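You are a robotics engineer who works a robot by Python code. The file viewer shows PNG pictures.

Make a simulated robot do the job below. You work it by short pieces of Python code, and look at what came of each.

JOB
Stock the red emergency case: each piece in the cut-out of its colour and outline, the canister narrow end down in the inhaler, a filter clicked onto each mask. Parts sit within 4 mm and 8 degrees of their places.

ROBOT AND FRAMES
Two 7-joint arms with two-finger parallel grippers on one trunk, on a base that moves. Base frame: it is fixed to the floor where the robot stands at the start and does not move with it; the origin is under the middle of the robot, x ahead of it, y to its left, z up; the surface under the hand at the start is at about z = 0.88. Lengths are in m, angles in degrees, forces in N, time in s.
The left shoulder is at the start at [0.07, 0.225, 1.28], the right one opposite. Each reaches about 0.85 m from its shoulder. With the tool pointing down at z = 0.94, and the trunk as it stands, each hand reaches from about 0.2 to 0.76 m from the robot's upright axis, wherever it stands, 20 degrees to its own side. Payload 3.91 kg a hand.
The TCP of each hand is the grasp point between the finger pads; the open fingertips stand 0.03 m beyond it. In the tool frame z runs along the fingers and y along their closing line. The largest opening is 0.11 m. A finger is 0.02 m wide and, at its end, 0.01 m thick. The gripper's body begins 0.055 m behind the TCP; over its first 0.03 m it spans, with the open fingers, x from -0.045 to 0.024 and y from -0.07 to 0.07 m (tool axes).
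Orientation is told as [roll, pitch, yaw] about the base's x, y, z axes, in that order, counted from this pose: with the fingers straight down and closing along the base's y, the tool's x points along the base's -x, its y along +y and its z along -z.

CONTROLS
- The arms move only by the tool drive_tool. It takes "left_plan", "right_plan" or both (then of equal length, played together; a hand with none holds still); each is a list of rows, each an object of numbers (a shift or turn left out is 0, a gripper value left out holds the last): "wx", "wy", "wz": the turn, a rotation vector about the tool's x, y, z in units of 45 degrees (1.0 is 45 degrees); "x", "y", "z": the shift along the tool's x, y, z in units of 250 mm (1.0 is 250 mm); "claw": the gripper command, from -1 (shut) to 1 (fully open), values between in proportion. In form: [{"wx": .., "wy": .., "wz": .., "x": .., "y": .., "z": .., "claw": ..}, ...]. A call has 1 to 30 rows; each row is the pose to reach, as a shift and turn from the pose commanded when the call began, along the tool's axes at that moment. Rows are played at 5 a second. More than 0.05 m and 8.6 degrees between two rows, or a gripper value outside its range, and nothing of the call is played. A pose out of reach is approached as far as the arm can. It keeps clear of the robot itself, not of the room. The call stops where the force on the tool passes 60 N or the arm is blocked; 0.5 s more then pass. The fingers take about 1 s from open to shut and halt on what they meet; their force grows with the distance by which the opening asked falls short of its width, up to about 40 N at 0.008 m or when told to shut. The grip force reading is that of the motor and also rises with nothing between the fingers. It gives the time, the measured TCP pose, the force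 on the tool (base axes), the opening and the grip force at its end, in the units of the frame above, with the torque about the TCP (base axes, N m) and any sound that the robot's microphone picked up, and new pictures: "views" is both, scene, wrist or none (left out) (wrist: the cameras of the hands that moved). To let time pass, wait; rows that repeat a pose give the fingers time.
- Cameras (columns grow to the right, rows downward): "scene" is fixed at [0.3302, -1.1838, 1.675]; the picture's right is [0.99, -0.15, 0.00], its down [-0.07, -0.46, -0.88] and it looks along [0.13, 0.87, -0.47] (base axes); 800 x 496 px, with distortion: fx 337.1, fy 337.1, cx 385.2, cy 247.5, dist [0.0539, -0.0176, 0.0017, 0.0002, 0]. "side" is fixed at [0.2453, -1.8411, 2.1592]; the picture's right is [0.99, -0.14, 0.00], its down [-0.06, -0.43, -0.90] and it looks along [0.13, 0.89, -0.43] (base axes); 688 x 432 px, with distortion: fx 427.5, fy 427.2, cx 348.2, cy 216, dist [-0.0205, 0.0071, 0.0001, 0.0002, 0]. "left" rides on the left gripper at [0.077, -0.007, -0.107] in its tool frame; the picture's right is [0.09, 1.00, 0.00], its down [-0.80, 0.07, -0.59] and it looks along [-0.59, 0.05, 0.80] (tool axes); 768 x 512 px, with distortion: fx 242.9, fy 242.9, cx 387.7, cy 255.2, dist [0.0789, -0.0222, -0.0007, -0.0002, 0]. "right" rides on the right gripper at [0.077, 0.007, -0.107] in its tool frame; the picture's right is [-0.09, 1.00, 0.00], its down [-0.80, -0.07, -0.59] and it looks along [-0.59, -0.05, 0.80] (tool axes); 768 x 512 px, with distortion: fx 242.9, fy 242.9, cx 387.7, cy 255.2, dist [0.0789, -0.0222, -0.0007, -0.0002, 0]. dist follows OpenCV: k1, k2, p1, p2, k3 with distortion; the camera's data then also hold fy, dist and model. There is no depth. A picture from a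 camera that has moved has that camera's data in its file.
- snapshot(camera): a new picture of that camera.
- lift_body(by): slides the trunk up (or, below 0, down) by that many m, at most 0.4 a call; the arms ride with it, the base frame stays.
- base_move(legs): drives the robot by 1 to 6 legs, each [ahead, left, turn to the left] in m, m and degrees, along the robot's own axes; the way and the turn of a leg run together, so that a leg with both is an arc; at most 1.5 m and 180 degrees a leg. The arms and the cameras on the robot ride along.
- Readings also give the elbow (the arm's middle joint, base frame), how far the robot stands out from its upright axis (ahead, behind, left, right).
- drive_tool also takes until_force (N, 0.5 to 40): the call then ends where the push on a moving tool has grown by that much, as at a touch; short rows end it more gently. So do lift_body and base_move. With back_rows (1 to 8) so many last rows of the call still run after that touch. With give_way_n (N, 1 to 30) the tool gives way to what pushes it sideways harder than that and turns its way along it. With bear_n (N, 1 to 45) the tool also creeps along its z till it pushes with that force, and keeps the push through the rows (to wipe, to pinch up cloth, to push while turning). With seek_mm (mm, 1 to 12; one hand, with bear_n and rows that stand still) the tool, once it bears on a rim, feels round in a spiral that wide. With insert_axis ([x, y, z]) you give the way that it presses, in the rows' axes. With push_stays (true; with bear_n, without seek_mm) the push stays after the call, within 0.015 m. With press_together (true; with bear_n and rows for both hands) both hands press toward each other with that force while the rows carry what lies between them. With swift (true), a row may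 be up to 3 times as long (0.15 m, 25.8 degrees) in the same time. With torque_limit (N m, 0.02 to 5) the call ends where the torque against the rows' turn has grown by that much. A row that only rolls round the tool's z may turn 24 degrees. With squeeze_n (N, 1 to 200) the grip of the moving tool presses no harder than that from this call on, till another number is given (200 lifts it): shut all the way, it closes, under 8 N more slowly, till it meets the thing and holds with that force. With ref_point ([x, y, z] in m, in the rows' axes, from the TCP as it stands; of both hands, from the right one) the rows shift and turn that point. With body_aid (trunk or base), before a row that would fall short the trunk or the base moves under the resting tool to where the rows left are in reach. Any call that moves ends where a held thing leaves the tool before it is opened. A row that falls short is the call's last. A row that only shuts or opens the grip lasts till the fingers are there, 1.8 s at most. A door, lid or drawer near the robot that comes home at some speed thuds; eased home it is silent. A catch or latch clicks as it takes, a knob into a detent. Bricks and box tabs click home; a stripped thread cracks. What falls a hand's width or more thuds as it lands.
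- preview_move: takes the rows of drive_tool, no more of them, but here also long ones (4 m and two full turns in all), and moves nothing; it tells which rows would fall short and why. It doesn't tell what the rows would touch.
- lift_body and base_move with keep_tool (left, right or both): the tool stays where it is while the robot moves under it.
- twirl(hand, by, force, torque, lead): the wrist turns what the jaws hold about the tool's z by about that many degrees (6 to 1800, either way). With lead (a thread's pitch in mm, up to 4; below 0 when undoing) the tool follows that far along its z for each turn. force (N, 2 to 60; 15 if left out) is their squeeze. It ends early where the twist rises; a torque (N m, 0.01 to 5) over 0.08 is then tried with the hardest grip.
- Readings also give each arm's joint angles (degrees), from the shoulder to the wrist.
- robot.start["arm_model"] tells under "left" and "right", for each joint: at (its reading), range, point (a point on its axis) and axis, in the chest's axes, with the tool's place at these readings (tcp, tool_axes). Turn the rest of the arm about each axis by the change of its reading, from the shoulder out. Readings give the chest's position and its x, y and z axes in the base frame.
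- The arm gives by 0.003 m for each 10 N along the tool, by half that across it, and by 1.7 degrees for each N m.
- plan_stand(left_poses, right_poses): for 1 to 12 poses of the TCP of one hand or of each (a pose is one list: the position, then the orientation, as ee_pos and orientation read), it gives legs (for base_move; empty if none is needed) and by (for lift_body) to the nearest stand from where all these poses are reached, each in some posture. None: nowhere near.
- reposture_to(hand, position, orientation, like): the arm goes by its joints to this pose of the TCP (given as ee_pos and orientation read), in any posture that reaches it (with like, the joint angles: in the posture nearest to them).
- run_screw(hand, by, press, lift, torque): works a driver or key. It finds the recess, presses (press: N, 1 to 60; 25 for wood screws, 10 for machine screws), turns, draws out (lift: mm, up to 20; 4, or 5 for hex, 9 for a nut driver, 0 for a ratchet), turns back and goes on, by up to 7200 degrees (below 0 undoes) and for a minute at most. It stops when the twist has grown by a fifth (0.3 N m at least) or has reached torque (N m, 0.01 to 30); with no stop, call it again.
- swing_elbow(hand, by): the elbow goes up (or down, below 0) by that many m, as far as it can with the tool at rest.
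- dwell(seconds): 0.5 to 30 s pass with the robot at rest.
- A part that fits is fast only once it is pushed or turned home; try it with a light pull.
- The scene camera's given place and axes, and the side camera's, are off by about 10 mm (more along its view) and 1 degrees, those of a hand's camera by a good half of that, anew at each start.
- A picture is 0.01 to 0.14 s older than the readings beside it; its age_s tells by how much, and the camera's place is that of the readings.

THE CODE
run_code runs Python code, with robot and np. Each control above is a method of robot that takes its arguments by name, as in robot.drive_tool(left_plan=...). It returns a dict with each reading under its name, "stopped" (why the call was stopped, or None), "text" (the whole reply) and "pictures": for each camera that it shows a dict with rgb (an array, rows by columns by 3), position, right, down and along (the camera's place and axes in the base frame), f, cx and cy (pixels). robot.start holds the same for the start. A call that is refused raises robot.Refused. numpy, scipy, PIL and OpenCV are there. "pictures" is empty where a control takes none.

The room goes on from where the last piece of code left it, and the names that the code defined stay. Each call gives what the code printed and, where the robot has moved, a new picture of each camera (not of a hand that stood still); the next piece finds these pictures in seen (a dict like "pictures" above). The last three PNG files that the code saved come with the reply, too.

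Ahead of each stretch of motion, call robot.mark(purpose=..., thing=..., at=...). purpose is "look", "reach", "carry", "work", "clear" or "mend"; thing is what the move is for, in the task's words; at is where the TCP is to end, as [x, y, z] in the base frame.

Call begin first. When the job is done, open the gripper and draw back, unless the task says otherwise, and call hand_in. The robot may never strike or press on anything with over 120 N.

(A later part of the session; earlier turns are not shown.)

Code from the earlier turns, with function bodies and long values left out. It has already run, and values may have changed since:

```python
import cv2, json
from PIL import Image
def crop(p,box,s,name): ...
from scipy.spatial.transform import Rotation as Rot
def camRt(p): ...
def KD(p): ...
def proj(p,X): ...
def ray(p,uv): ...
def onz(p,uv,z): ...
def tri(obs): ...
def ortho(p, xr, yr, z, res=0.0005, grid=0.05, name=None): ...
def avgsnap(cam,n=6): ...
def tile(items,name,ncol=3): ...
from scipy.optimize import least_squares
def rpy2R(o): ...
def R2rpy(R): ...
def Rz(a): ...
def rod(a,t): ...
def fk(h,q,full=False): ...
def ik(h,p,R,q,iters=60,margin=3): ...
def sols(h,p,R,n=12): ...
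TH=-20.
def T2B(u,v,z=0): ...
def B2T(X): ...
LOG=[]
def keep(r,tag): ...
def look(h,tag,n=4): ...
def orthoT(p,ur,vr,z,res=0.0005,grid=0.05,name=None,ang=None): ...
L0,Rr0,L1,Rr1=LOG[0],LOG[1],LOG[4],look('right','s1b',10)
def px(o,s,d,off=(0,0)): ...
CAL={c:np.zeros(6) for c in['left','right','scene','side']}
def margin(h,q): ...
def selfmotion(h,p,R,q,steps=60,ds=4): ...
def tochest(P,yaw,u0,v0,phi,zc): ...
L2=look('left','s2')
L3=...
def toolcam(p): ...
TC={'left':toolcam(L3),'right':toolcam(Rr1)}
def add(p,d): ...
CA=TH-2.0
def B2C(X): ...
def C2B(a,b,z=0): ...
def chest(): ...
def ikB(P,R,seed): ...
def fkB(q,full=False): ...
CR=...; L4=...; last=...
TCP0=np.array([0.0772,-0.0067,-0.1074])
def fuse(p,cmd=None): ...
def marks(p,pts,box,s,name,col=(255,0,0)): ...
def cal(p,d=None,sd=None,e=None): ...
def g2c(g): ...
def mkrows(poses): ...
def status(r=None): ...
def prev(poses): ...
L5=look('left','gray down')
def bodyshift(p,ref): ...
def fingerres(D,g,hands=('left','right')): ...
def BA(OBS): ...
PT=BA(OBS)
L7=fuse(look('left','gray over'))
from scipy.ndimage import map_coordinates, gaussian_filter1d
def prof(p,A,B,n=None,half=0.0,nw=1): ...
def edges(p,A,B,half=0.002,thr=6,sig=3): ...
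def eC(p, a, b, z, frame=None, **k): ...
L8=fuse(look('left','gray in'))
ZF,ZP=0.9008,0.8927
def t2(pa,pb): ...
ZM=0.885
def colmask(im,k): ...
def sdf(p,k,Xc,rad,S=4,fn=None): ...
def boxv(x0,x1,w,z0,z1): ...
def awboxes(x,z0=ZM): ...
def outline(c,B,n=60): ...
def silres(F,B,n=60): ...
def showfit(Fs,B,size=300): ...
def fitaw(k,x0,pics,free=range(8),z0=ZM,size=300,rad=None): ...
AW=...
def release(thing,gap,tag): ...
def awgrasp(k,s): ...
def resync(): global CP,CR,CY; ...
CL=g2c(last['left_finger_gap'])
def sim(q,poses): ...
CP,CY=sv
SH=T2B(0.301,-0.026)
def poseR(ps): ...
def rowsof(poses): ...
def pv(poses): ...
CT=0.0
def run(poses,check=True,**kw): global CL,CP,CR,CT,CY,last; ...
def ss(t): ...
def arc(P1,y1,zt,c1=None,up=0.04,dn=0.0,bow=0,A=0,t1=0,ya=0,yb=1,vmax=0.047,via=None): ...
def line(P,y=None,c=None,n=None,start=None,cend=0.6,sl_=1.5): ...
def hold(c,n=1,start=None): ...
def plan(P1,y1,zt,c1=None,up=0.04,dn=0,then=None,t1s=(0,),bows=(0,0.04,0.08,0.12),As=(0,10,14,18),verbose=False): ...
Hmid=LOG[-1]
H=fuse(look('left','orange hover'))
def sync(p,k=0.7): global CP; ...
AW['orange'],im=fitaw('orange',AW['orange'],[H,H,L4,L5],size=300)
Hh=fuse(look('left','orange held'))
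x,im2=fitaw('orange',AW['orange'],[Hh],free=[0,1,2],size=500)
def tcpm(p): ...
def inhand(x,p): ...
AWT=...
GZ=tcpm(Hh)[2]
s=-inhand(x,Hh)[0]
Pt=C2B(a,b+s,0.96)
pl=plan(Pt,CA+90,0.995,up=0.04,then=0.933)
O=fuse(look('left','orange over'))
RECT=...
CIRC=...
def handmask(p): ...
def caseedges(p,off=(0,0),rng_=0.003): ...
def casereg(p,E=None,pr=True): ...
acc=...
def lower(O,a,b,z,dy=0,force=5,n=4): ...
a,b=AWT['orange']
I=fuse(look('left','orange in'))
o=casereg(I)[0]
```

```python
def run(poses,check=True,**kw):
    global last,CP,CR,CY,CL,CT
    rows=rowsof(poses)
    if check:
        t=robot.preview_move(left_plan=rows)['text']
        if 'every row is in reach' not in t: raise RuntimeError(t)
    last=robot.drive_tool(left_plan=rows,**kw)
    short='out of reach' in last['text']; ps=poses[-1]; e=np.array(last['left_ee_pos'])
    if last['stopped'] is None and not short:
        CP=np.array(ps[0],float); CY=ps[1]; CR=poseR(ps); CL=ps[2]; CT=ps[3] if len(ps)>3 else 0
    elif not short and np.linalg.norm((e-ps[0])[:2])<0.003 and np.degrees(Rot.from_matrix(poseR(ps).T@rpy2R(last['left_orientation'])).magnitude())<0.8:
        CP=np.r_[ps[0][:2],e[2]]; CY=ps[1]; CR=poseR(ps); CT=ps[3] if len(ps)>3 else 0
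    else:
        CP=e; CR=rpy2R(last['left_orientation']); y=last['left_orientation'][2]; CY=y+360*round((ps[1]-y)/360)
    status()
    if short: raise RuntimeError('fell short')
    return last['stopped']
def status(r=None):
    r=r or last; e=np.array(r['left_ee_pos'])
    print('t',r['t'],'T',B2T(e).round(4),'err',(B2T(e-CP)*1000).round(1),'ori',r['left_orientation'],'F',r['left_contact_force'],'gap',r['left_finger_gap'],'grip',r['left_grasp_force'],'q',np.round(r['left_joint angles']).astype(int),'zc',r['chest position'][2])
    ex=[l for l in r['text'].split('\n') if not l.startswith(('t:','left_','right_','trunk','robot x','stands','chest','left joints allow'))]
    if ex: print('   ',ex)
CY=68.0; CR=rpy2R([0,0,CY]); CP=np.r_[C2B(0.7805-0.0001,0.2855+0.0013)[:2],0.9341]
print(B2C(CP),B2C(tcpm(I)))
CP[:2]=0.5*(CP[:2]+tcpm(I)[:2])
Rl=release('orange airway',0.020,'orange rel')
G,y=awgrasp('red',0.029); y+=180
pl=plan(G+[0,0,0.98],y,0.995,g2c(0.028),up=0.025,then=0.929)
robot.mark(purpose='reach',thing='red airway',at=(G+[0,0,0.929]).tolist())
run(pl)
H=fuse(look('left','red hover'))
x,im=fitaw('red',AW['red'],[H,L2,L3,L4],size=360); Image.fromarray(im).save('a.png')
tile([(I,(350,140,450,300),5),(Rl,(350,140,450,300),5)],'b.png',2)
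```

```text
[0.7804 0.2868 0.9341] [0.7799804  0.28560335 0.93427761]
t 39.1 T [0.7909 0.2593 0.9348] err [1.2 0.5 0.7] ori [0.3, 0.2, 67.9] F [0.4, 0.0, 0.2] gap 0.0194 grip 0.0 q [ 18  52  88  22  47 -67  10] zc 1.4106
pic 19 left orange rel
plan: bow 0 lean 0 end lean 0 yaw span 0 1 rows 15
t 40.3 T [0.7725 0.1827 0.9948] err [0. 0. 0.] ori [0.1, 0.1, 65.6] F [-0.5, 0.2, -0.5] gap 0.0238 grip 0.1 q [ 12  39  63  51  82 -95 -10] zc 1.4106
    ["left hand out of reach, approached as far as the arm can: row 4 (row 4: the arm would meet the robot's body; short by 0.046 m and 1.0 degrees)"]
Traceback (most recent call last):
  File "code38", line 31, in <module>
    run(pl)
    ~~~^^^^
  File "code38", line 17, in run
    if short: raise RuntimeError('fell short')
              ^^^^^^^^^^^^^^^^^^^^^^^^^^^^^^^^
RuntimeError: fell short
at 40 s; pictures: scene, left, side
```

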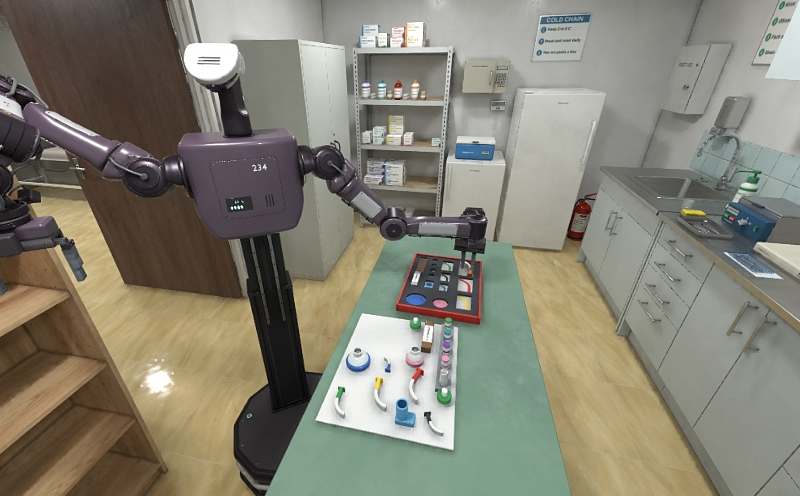

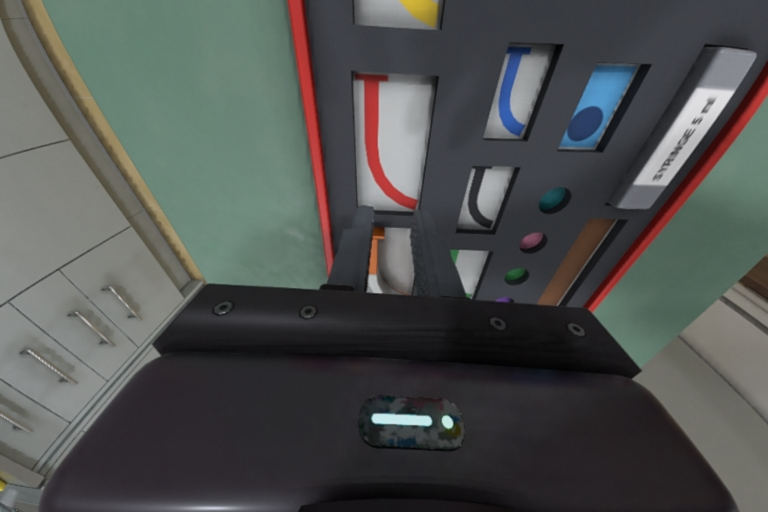

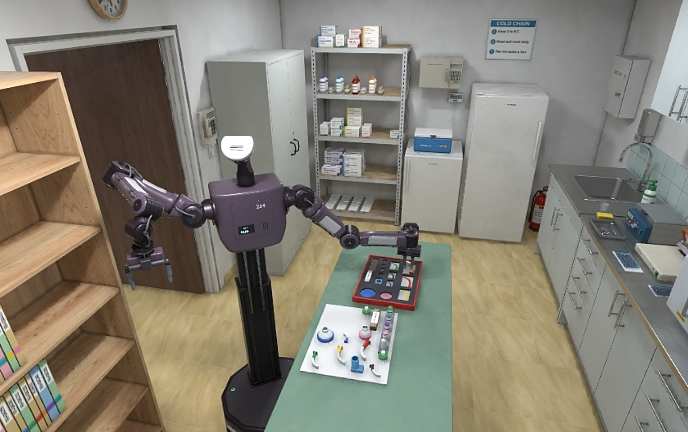

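```python
Hm2=fuse(look('left','mid2',3)); casereg(Hm2)
def poseR(ps): return rpy2R([0,-(ps[3] if len(ps)>3 else 0),ps[1]])
def arc(P1,y1,zt,c1=None,up=0.04,dn=0.0,bow=0,A=0,t1=0,ya=0,yb=1,vmax=0.047):
    P0=CP.copy(); P1=np.array(P1,float); c1=CL if c1 is None else c1
    a=P0+[0,0,up]; b=P1+[0,0,dn]; pts=[];S_=[]
    for t in np.linspace(0,1,20,endpoint=False): pts.append(P0+(a-P0)*t);S_.append(0)
    for t in np.linspace(0,1,300):
        s=ss(t); xy=a[:2]+(b[:2]-a[:2])*s+4*s*(1-s)*T2B(bow,0)[:2]
        k0=min(1,t/0.25); k1=min(1,(1-t)/0.25)
        pts.append(np.r_[xy,zt-(zt-a[2])*(1-k0)**2-(zt-b[2])*(1-k1)**2]);S_.append(s)
    for t in np.linspace(0,1,21)[1:]: pts.append(b+(P1-b)*t);S_.append(1)
    pts=np.array(pts);S_=np.array(S_); Y=CY+(y1-CY)*np.clip((S_-ya)/(yb-ya),0,1)
    d=pts-SH; rel=Y-np.degrees(np.arctan2(d[:,1],d[:,0]))
    m0=np.r_[0,np.cumsum(np.maximum(np.linalg.norm(np.diff(pts,axis=0),axis=1)/vmax,np.abs(np.diff(Y))/8.4))]
    Tl=A*ss((125-np.abs(rel))/45)*np.clip((pts[:,2]-0.925)/0.06,0,1.3)
    w0=1-ss((m0-(0.4 if up>0.01 else 0))/1.3); w1=1-ss((m0[-1]-m0)/2.0)
    Tl=Tl*(1-w0)*(1-w1)+CT*w0+t1*w1
    Rs=Rot.from_matrix([poseR((p,y,0,t)) for p,y,t in zip(pts,Y,Tl)])
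    da=np.degrees((Rs[:-1].inv()*Rs[1:]).magnitude())
    m=np.r_[0,np.cumsum(np.maximum(np.linalg.norm(np.diff(pts,axis=0),axis=1)/vmax,da/8.4))]+np.arange(len(Y))*1e-9
    L=m[-1]; n=int(np.ceil(L+0.9)); w=np.ones(n); w[0]=0.55; w[-1]=0.55
    ms=np.cumsum(w)/w.sum()*L; I=lambda x,v: float(np.interp(x,m,v))
    return [(np.array([I(x,pts[:,j]) for j in range(3)]),I(x,Y),CL+(c1-CL)*float(np.clip((I(x,S_)-0.1)/0.4,0,1)),I(x,Tl)) for x in ms]
def robust(pl,ex):
    OK='every row is in reach'
    t=pv(pl+ex)
    if OK not in t: return t
    for dy,dt in((12,-3),(-12,-3)):
        n=len(pl); q=[(P,y+dy*min(1,(i+1)/3),c,l+dt*min(1,i/2)) for i,(P,y,c,l) in enumerate(pl)]
        t=pv(q)
        if OK not in t: return 'margin %d: '%dy+t
    return None
def plan(P1,y1,zt,c1=None,up=0.04,dn=0,then=None,t1s=(0,),bows=(0,0.04,0.08,0.12),As=(0,10,14,18),verbose=False):
    cands=sorted([(A*0.5+bow*100+t1+(abs(ya)+abs(1-yb))*12,bow,A,t1,ya,yb) for bow in bows for A in As for t1 in t1s for ya,yb in(((0,1),(0.3,1),(0,0.7)) if abs(y1-CY)>30 else ((0,1),))])
    for _,bow,A,t1,ya,yb in cands:
        pl=arc(P1,y1,zt,c1,up,dn,bow,A,t1,ya,yb)
        if len(pl)>29: continue
        ex=[] if then is None else [(np.r_[np.array(P1)[:2],then],y1,pl[-1][2],0)]
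        t=robust(pl,ex)
        if verbose: print(bow,A,t1,ya,yb,len(pl),t and t[:170])
        if t is None:
            print('plan: bow',bow,'lean',A,'end lean',t1,'yaw span',ya,yb,'rows',len(pl)); return pl
    raise RuntimeError('no plan')
CL=g2c(0.024); CR=rpy2R([0,0,CY]); CP=tcpm(Hm2)
pl=plan(G+[0,0,0.98],y,0.995,g2c(0.028),up=0.0,then=0.929,verbose=True)
for ps in pl: print(B2T(ps[0]).round(3),round(ps[1]-TH),round(ps[3],1))
```

```text
pic 20 left mid2
mid2 n 112 case seen at offset mm [0.82 0.75] deg -0.12 dz -0.08 mad 0.11
0 0 0 0 1 13 left hand would fall short: row 1, 2, 3, 4, 5, 6, 7, 8, 9, 10, 11, 12, 13, 14 (row 1: the arm would meet the robot's body; short by 0.024 m and 1.0 degrees; another postu
0.04 0 0 0 1 13 left hand would fall short: row 1, 2, 3, 4, 5, 6, 7, 8, 9, 10, 11, 12, 13, 14 (row 1: the arm would meet the robot's body; short by 0.024 m and 1.0 degrees; another postu
0 10 0 0 1 13 left hand would fall short: row 1, 2, 3, 4, 5, 6, 7, 8, 9, 10, 11, 12, 13, 14 (row 1: the arm would meet the robot's body; short by 0.02 m and 3.0 degrees; another postur
0 14 0 0 1 14 left hand would fall short: row 1, 2, 3, 4, 5, 6, 7, 8, 9, 10, 11, 12, 13, 14, 15 (row 1: the arm would meet the robot's body; short by 0.017 m and 3.0 degrees; another p
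0.08 0 0 0 1 13 left hand would fall short: row 1, 2, 3, 4, 5, 6, 7, 8, 9, 10, 11, 12, 13, 14 (row 1: the arm would meet the robot's body; short by 0.009 m and 0.0 degrees; another postu
0 18 0 0 1 14 left hand would fall short: row 1, 2, 3, 4, 5, 6, 7, 8, 9, 10, 11, 12, 13, 14, 15 (row 1: the arm would meet the robot's body; short by 0.014 m and 3.0 degrees; another p
0.04 10 0 0 1 13 left hand would fall short: row 1, 2, 3, 4, 5, 6, 7, 8, 9, 10, 11, 12, 13, 14 (row 1: the arm would meet the robot's body; short by 0.018 m and 3.0 degrees; another postu
0.04 14 0 0 1 14 left hand would fall short: row 1 (row 1: the arm would meet the robot's body; short by 0.009 m and 2.0 degrees; another posture of the arm reaches the last pose; with bo
0.12 0 0 0 1 14 None
plan: bow 0.12 lean 0 end lean 0 yaw span 0 1 rows 14
[0.786 0.161 0.995] 85 0.0
[0.807 0.121 0.995] 84 0.0
[0.824 0.079 0.995] 82 0.0
[0.834 0.035 0.995] 81 0.0
[ 0.837 -0.01   0.995] 79 0.0
[ 0.832 -0.056  0.995] 78 0.0
[ 0.82  -0.099  0.995] 77 0.0
[ 0.803 -0.141  0.995] 75 0.0
[ 0.78  -0.181  0.995] 74 0.0
[ 0.754 -0.218  0.995] 73 0.0
[ 0.725 -0.253  0.995] 72 0.0
[ 0.693 -0.285  0.994] 71 0.0
[ 0.66  -0.316  0.99 ] 70 0.0
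[ 0.644 -0.33   0.98 ] 69 0.0
at 40 s; pictures: scene, side
```

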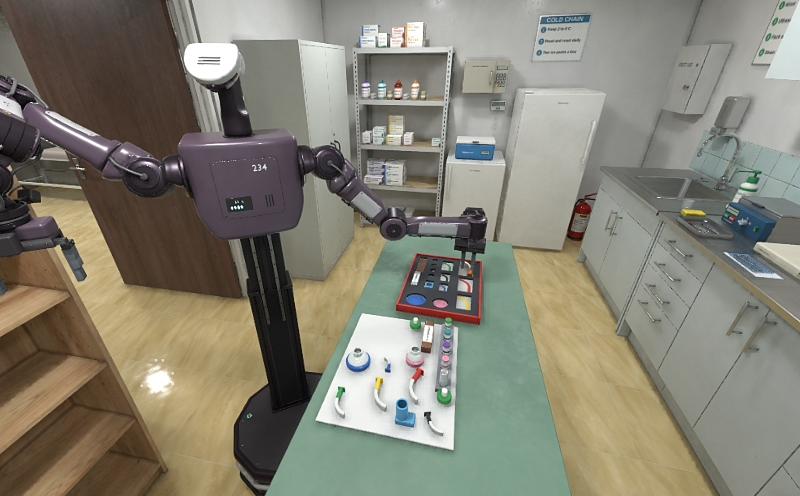

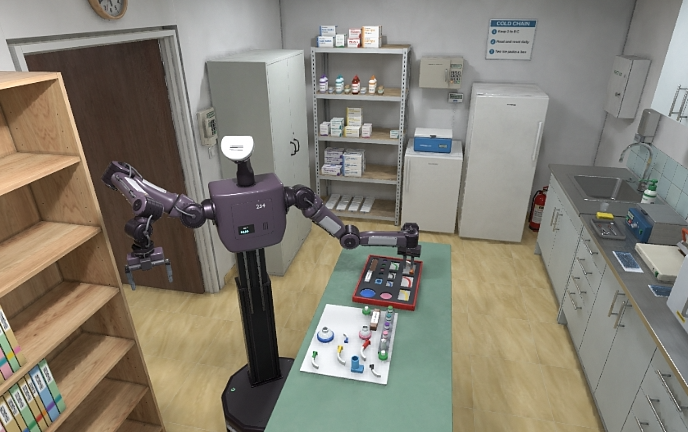

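```python
robot.mark(purpose='reach',thing='red airway',at=(G+[0,0,0.929]).tolist())
run(pl)
H=fuse(look('left','red hover'))
x,im=fitaw('red',AW['red'],[H,L2,L3,L4],size=360); Image.fromarray(im).save('a.png')
tile([(I,(350,140,450,300),5),(Rl,(350,140,450,300),5)],'b.png',2)
orthoT(cal(H),(0.56,0.78),(-0.52,-0.2),0.904,0.00025,0.02,'c.png');
```

```text
t 43.6 T [ 0.6367 -0.3272  0.979 ] err [-7.1  3.2 -1. ] ori [-0.2, -0.3, 49.1] F [0.7, 0.0, 0.3] gap 0.0273 grip 0.0 q [  19   12   -8   79   67 -105   62] zc 1.4111
pic 21 left red hover
red [0.6528, -0.3036, -112.5717, 0.0348, 0.0105, 0.0174, 0.0191, 0.0226] res 0.5
at 44 s; pictures: scene, left, side, a.png, b.png, c.png
```

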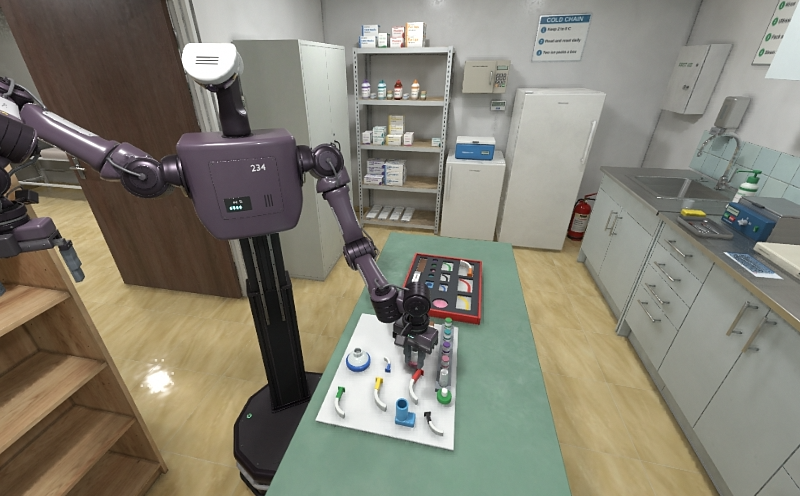

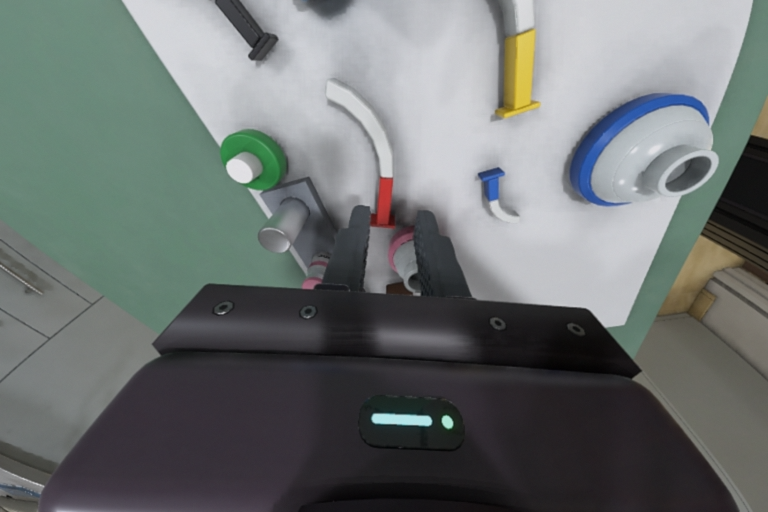

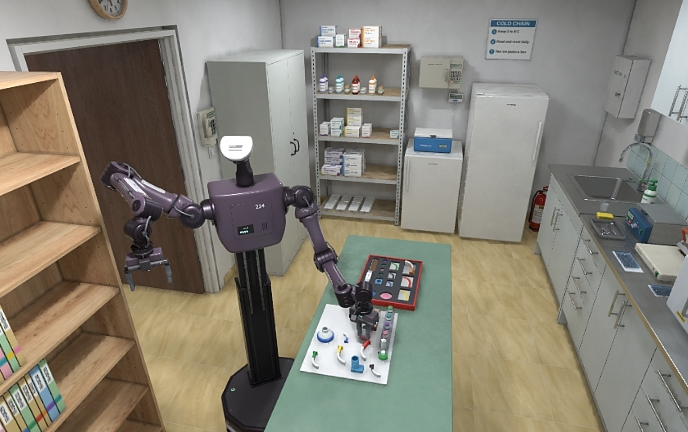

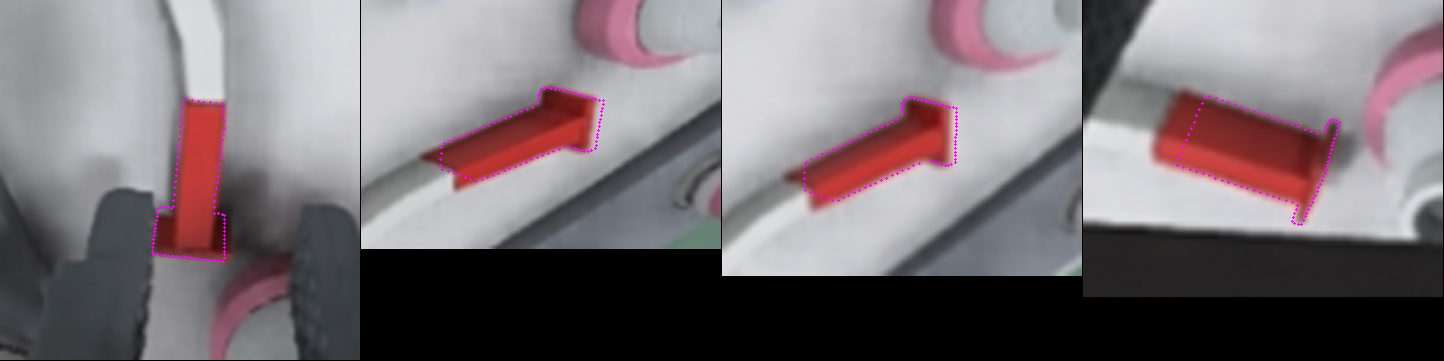

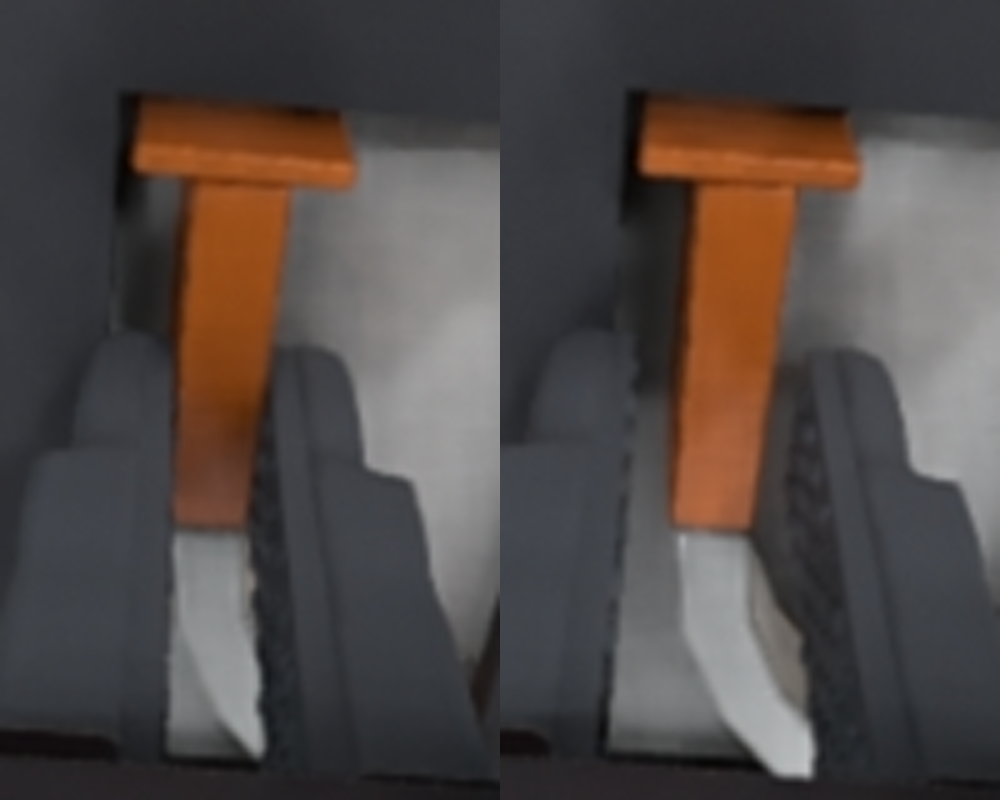

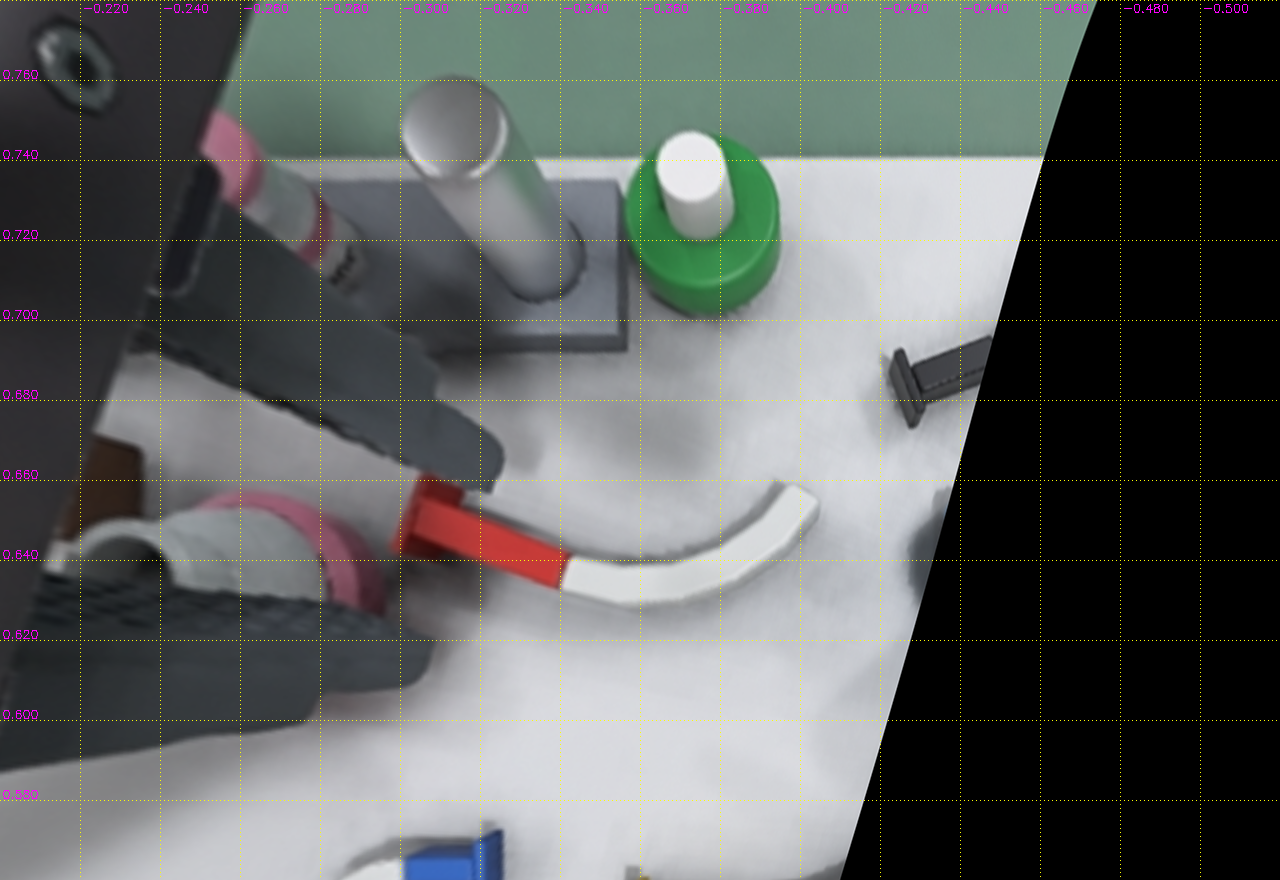

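```python
print(B2T(H['raw']-rpy2R(H['ori'])@TCP0),B2T(H['ee']),B2T(CP),B2T(fkB(last['left_joint angles'])[0]))
def awboxes(x,z0=ZM):
    u,v,hd,Lb,wb,hb,wf,hf=x
    M=Rz(TH+hd); O=T2B(u,v,z0)
    return [boxv(0,0.0025,wf,0,hf)@M.T+O,boxv(0.0025,Lb,wb,(hf-hb)/2,(hf+hb)/2)@M.T+O,boxv(Lb-0.002,Lb+0.008,wb+0.002,(hf-hb)/2-.001,(hf+hb)/2+.001)@M.T+O]
_outline=outline
def outline(c,B,n=60):
    q,w=_outline(c,B,n)
    if len(B)==3: w[2*n:]=0
    return q,w
_sdf=sdf
def sdf(p,k,Xc,rad,S=4,fn=None):
    F=_sdf(p,k,Xc,rad,S,fn)
    if F and p['hand']=='left':
        hm=cv2.GaussianBlur(1-handmask(p).astype(np.float32),(0,0),1); F['ok']=lambda q: map_coordinates(hm,[q[:,1],q[:,0]],order=1,mode='nearest')
    return F
for k,Lb,wf,hf in(('red',.041,.022,.021),('yellow',.037,.02,.019),('green',.033,.019,.017),('black',.025,.016,.014),('blue',.021,.015,.012)): AW[k][3]=Lb;AW[k][6]=wf;AW[k][7]=hf;AW[k][5]=hf-0.003
VW=dict(red=[H,H,L2,L4],yellow=[H,L2,L4,L5],green=[L2,L3,L4,LOG[16]],black=[H,L3],blue=[H,L2,L4,L1])
ims=[]
for k in VW:
    AW[k],im=fitaw(k,AW[k],VW[k],free=[0,1,2,4,5,6,7],size=280); ims.append(np.pad(im,((0,0),(0,1124-im.shape[1]),(0,0))))
Image.fromarray(np.vstack(ims)).save('a.png')
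```

```text
[ 0.63651573 -0.32891744  0.97848296] [ 0.63669547 -0.32716797  0.979     ] [ 0.6437741  -0.33040458  0.98      ] [ 0.63572147 -0.32621307  0.98085451]
red [0.6517, -0.3044, -111.5433, 0.041, 0.0108, 0.0168, 0.0207, 0.0247] res 0.21
yellow [0.5457, -0.3568, -89.9898, 0.037, 0.0099, 0.016, 0.0177, 0.0229] res 0.25
green [0.4536, -0.4079, -89.1297, 0.033, 0.0087, 0.012, 0.0183, 0.0169] res 0.13
black [0.6863, -0.427, -69.4575, 0.025, 0.0083, 0.0117, 0.0165, 0.0141] res 0.2
blue [0.561, -0.3192, 89.9728, 0.021, 0.0098, 0.0089, 0.0144, 0.0149] res 0.25
at 44 s; pictures: a.png
```

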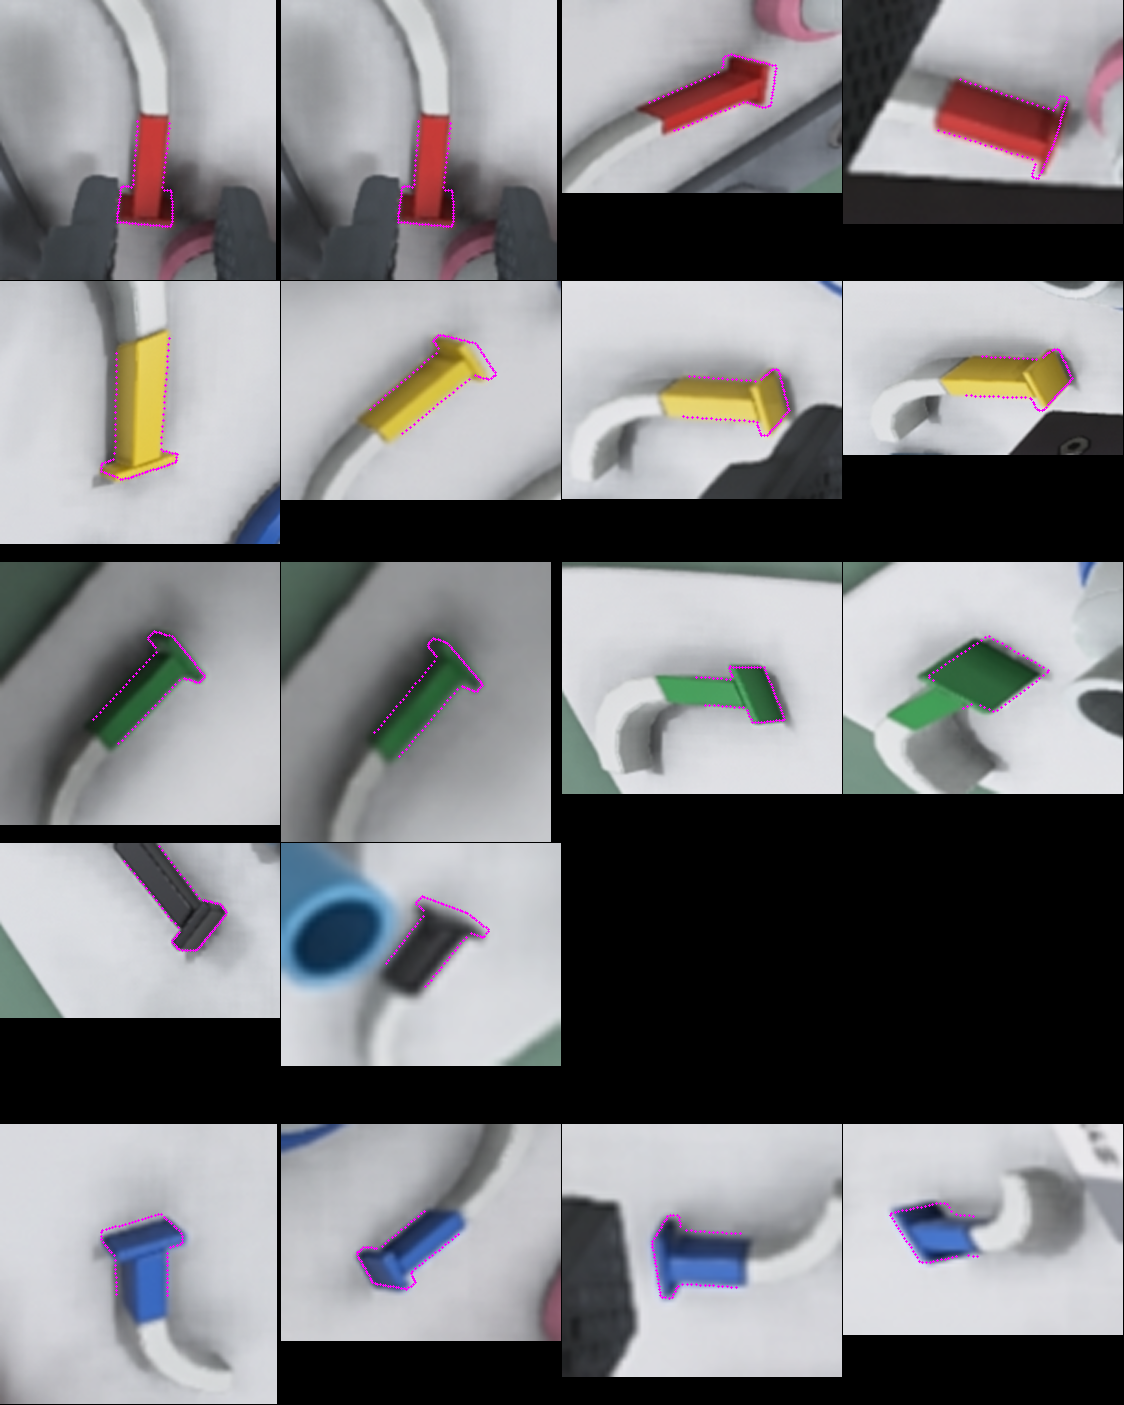

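```python
marks(H,PT,(200,100,440,300),5,'a.png'); marks(H,PT,(540,60,768,340),4.5,'b.png')
for p in(H,L2,L3,L4,L1,LOG[15]):
    print(p['tag'],'far',[eC(p,(0.74,v),(0.765,v),ZM,T2B,thr=12) for v in(-0.42,-0.45)],'near',[eC(p,(0.40,v),(0.43,v),ZM,T2B,thr=12) for v in(-0.35,-0.2)],'left',eC(p,(0.45,-0.1),(0.45,-0.06),ZM,T2B,thr=8))
```

```text
red hover far [[(0.7538, -61)], [(0.7539, -64)]] near [[(0.4147, 77)], [(0.4144, 61)]] left []
s2 far [[(0.7541, -22)], [(0.7542, -22)]] near [[(0.4148, 26)], []] left []
s3 far [[(0.7539, -18)], [(0.754, -19)]] near [[(0.4148, 29)], []] left []
gray hover far [[], []] near [[(0.4158, 67)], [(0.4149, 70)]] left [(-0.0819, -60)]
s1b far [[(0.7599, 17)], [(0.7643, -12)]] near [[], []] left [(-0.0819, -31), (-0.0788, -22), (-0.0764, 8)]
orange hover far [[], []] near [[(0.4152, 64)], [(0.415, 65)]] left [(-0.0812, -92), (-0.0795, 21)]
at 44 s; pictures: a.png, b.png
```

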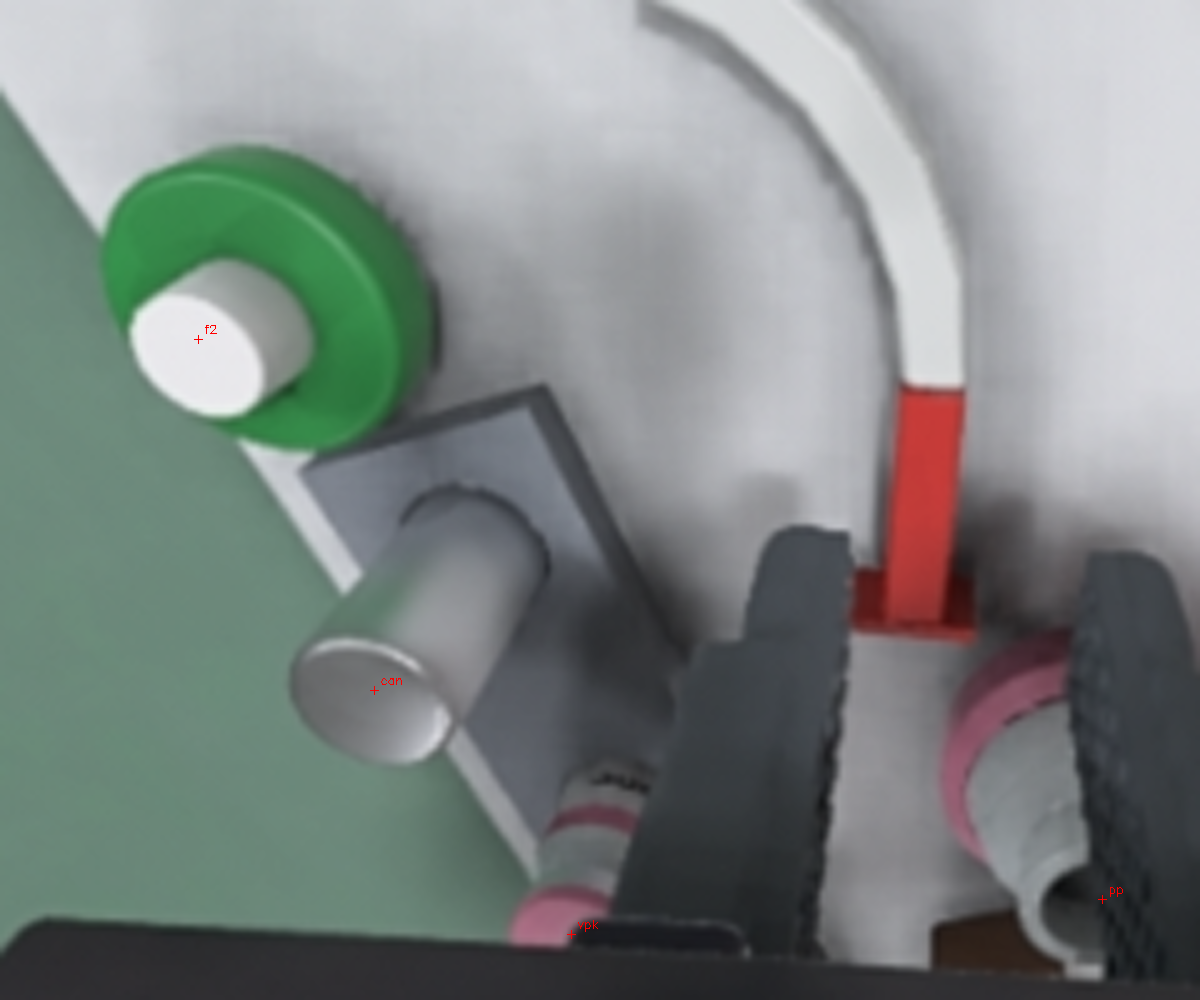

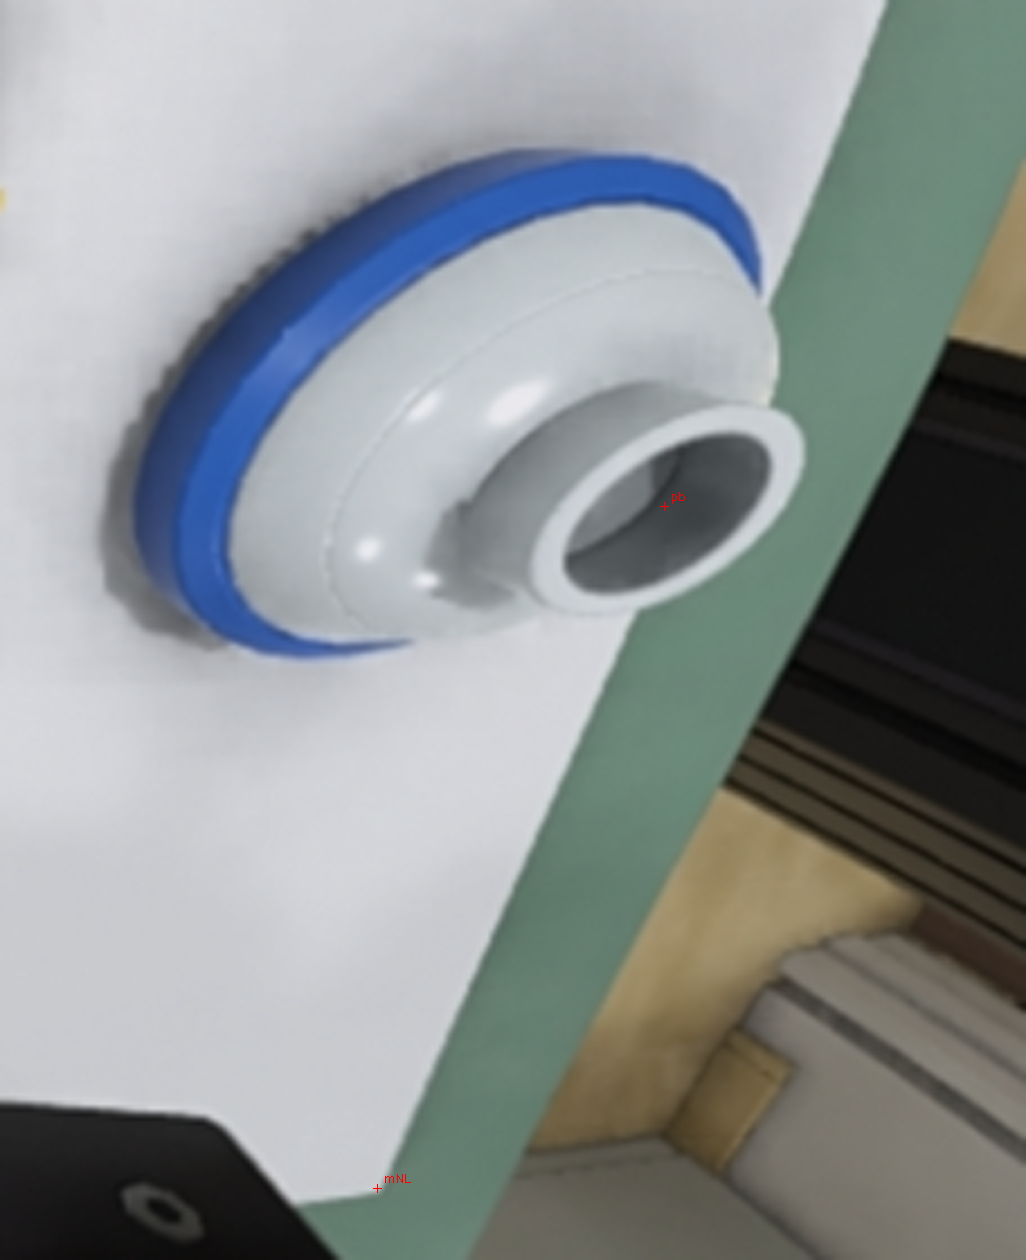

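```python
AW['red'][7]=0.021;AW['red'][5]=0.018;AW['red'][6]=0.022
AW['red'],im=fitaw('red',AW['red'],[H],free=[0,1,2,4,6],size=400); Image.fromarray(im).save('a.png')
G,y=awgrasp('red',0.029); y+=180
CP0=CP.copy(); e0=tcpm(H)-CP; CP=CP+0.7*e0
run(line(G+[0,0,0.944],y,n=2))
H2=fuse(look('left','red low',3)); print('err now',B2T(tcpm(H2)-CP)*1000,'if offset stays',B2T(0.3*e0)*1000)
x,im=fitaw('red',AW['red'],[H2],free=[0,1,2],size=400); Image.fromarray(im).save('b.png'); print(inhand(x,H2))
```

```text
red [0.6523, -0.3023, -111.5933, 0.041, 0.0111, 0.018, 0.0215, 0.021] res 0.09
t 44.9 T [ 0.6418 -0.3278  0.9459] err [0.2 1.4 1.9] ori [-0.1, 0.1, 48.2] F [0.0, -1.0, 0.3] gap 0.0273 grip 0.2 q [ 20   6   0  73  65 -96  56] zc 1.4111
pic 22 left red low
err now [-0.34857436  1.48658958  2.02694706] if offset stays [-2.15054896  0.70856117 -0.37755662]
red [0.6529, -0.3035, -111.7966, 0.041, 0.0111, 0.018, 0.0215, 0.021] res 0.13
(np.float64(0.026839893397637024), np.float64(-0.00170005614805467), np.float64(-179.99661152842043))
at 45 s; pictures: scene, left, side, a.png, b.png
```

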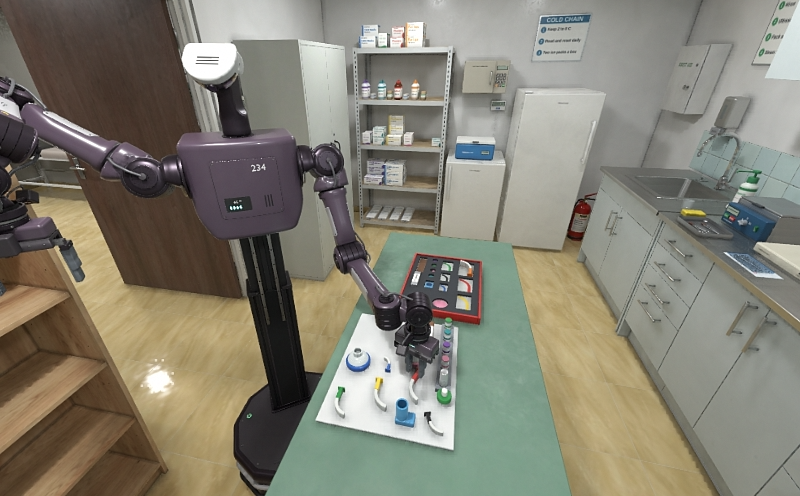

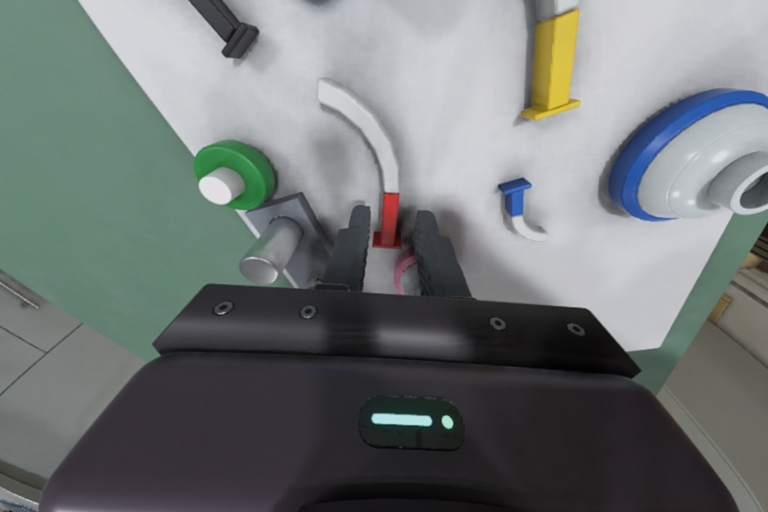

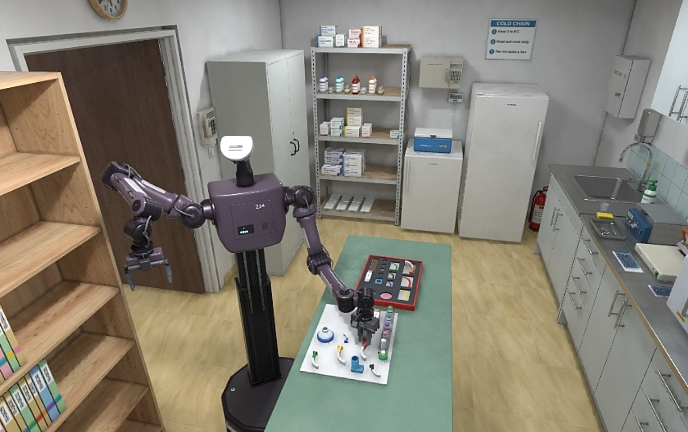

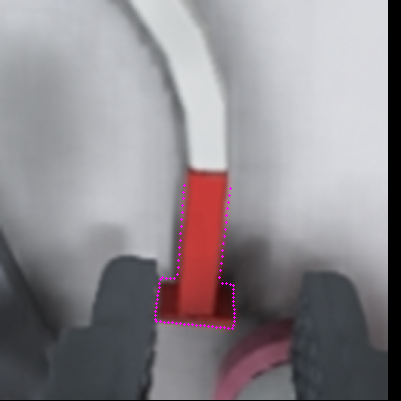

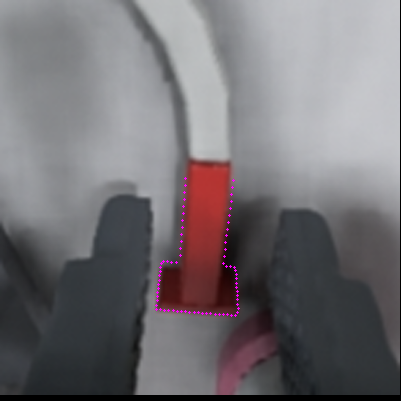

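```python
sync(H2,0.8); AW['red']=x
G,y=awgrasp('red',0.028); y+=180
pl=line(G+[0,0,0.929],y,n=2); pl+=hold(-1,start=pl[-1]); run(pl)
Hh=fuse(look('left','red held')); sync(Hh,0.5)
x,im=fitaw('red',AW['red'],[Hh],free=[0,1,2],size=400); Image.fromarray(im).save('a.png'); ih=inhand(x,Hh); print(ih)
GZ=tcpm(Hh)[2]; s=ih[0]-0.0003
a,b=AWT['red']; Pt=C2B(a,b+s,0.96)
pl=plan(Pt,CA-90,1.005,up=0.045,then=0.934)
for ps in pl[::2]: print(B2T(ps[0]).round(3),round(ps[1]-TH),round(ps[3],1))
```

```text
sync mm [-0.3  1.5  2. ]
t 47.6 T [ 0.6442 -0.3305  0.9294] err [ 1.7 -1.   0.4] ori [-0.2, 0.1, 48.2] F [-0.3, 0.3, 0.6] gap 0.0088 grip 22.1 q [ 21   2   5  70  62 -90  55] zc 1.4111
pic 23 left red held
sync mm [ 1.5 -1.3  0.1]
red [0.6534, -0.3027, -111.8881, 0.041, 0.0111, 0.018, 0.0215, 0.021] res 0.0
(np.float64(0.029588233807955593), np.float64(0.0016840237966500033), np.float64(179.91185600767096))
plan: bow 0 lean 14 end lean 0 yaw span 0 1 rows 23
[ 0.643 -0.33   0.955] 68 0.1
[ 0.651 -0.305  0.999] 60 11.0
[ 0.664 -0.263  1.005] 45 18.2
[ 0.679 -0.214  1.005] 29 18.2
[ 0.694 -0.164  1.005] 12 18.2
[ 0.709 -0.115  1.005] -5 18.2
[ 0.724 -0.066  1.005] -22 18.2
[ 0.739 -0.017  1.005] -38 18.2
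[0.753 0.032 1.005] -55 18.2
[0.768 0.081 1.004] -72 17.7
[0.779 0.116 0.996] -83 6.6
[0.787 0.141 0.96 ] -92 0.0
at 48 s; pictures: scene, left, side, a.png
```

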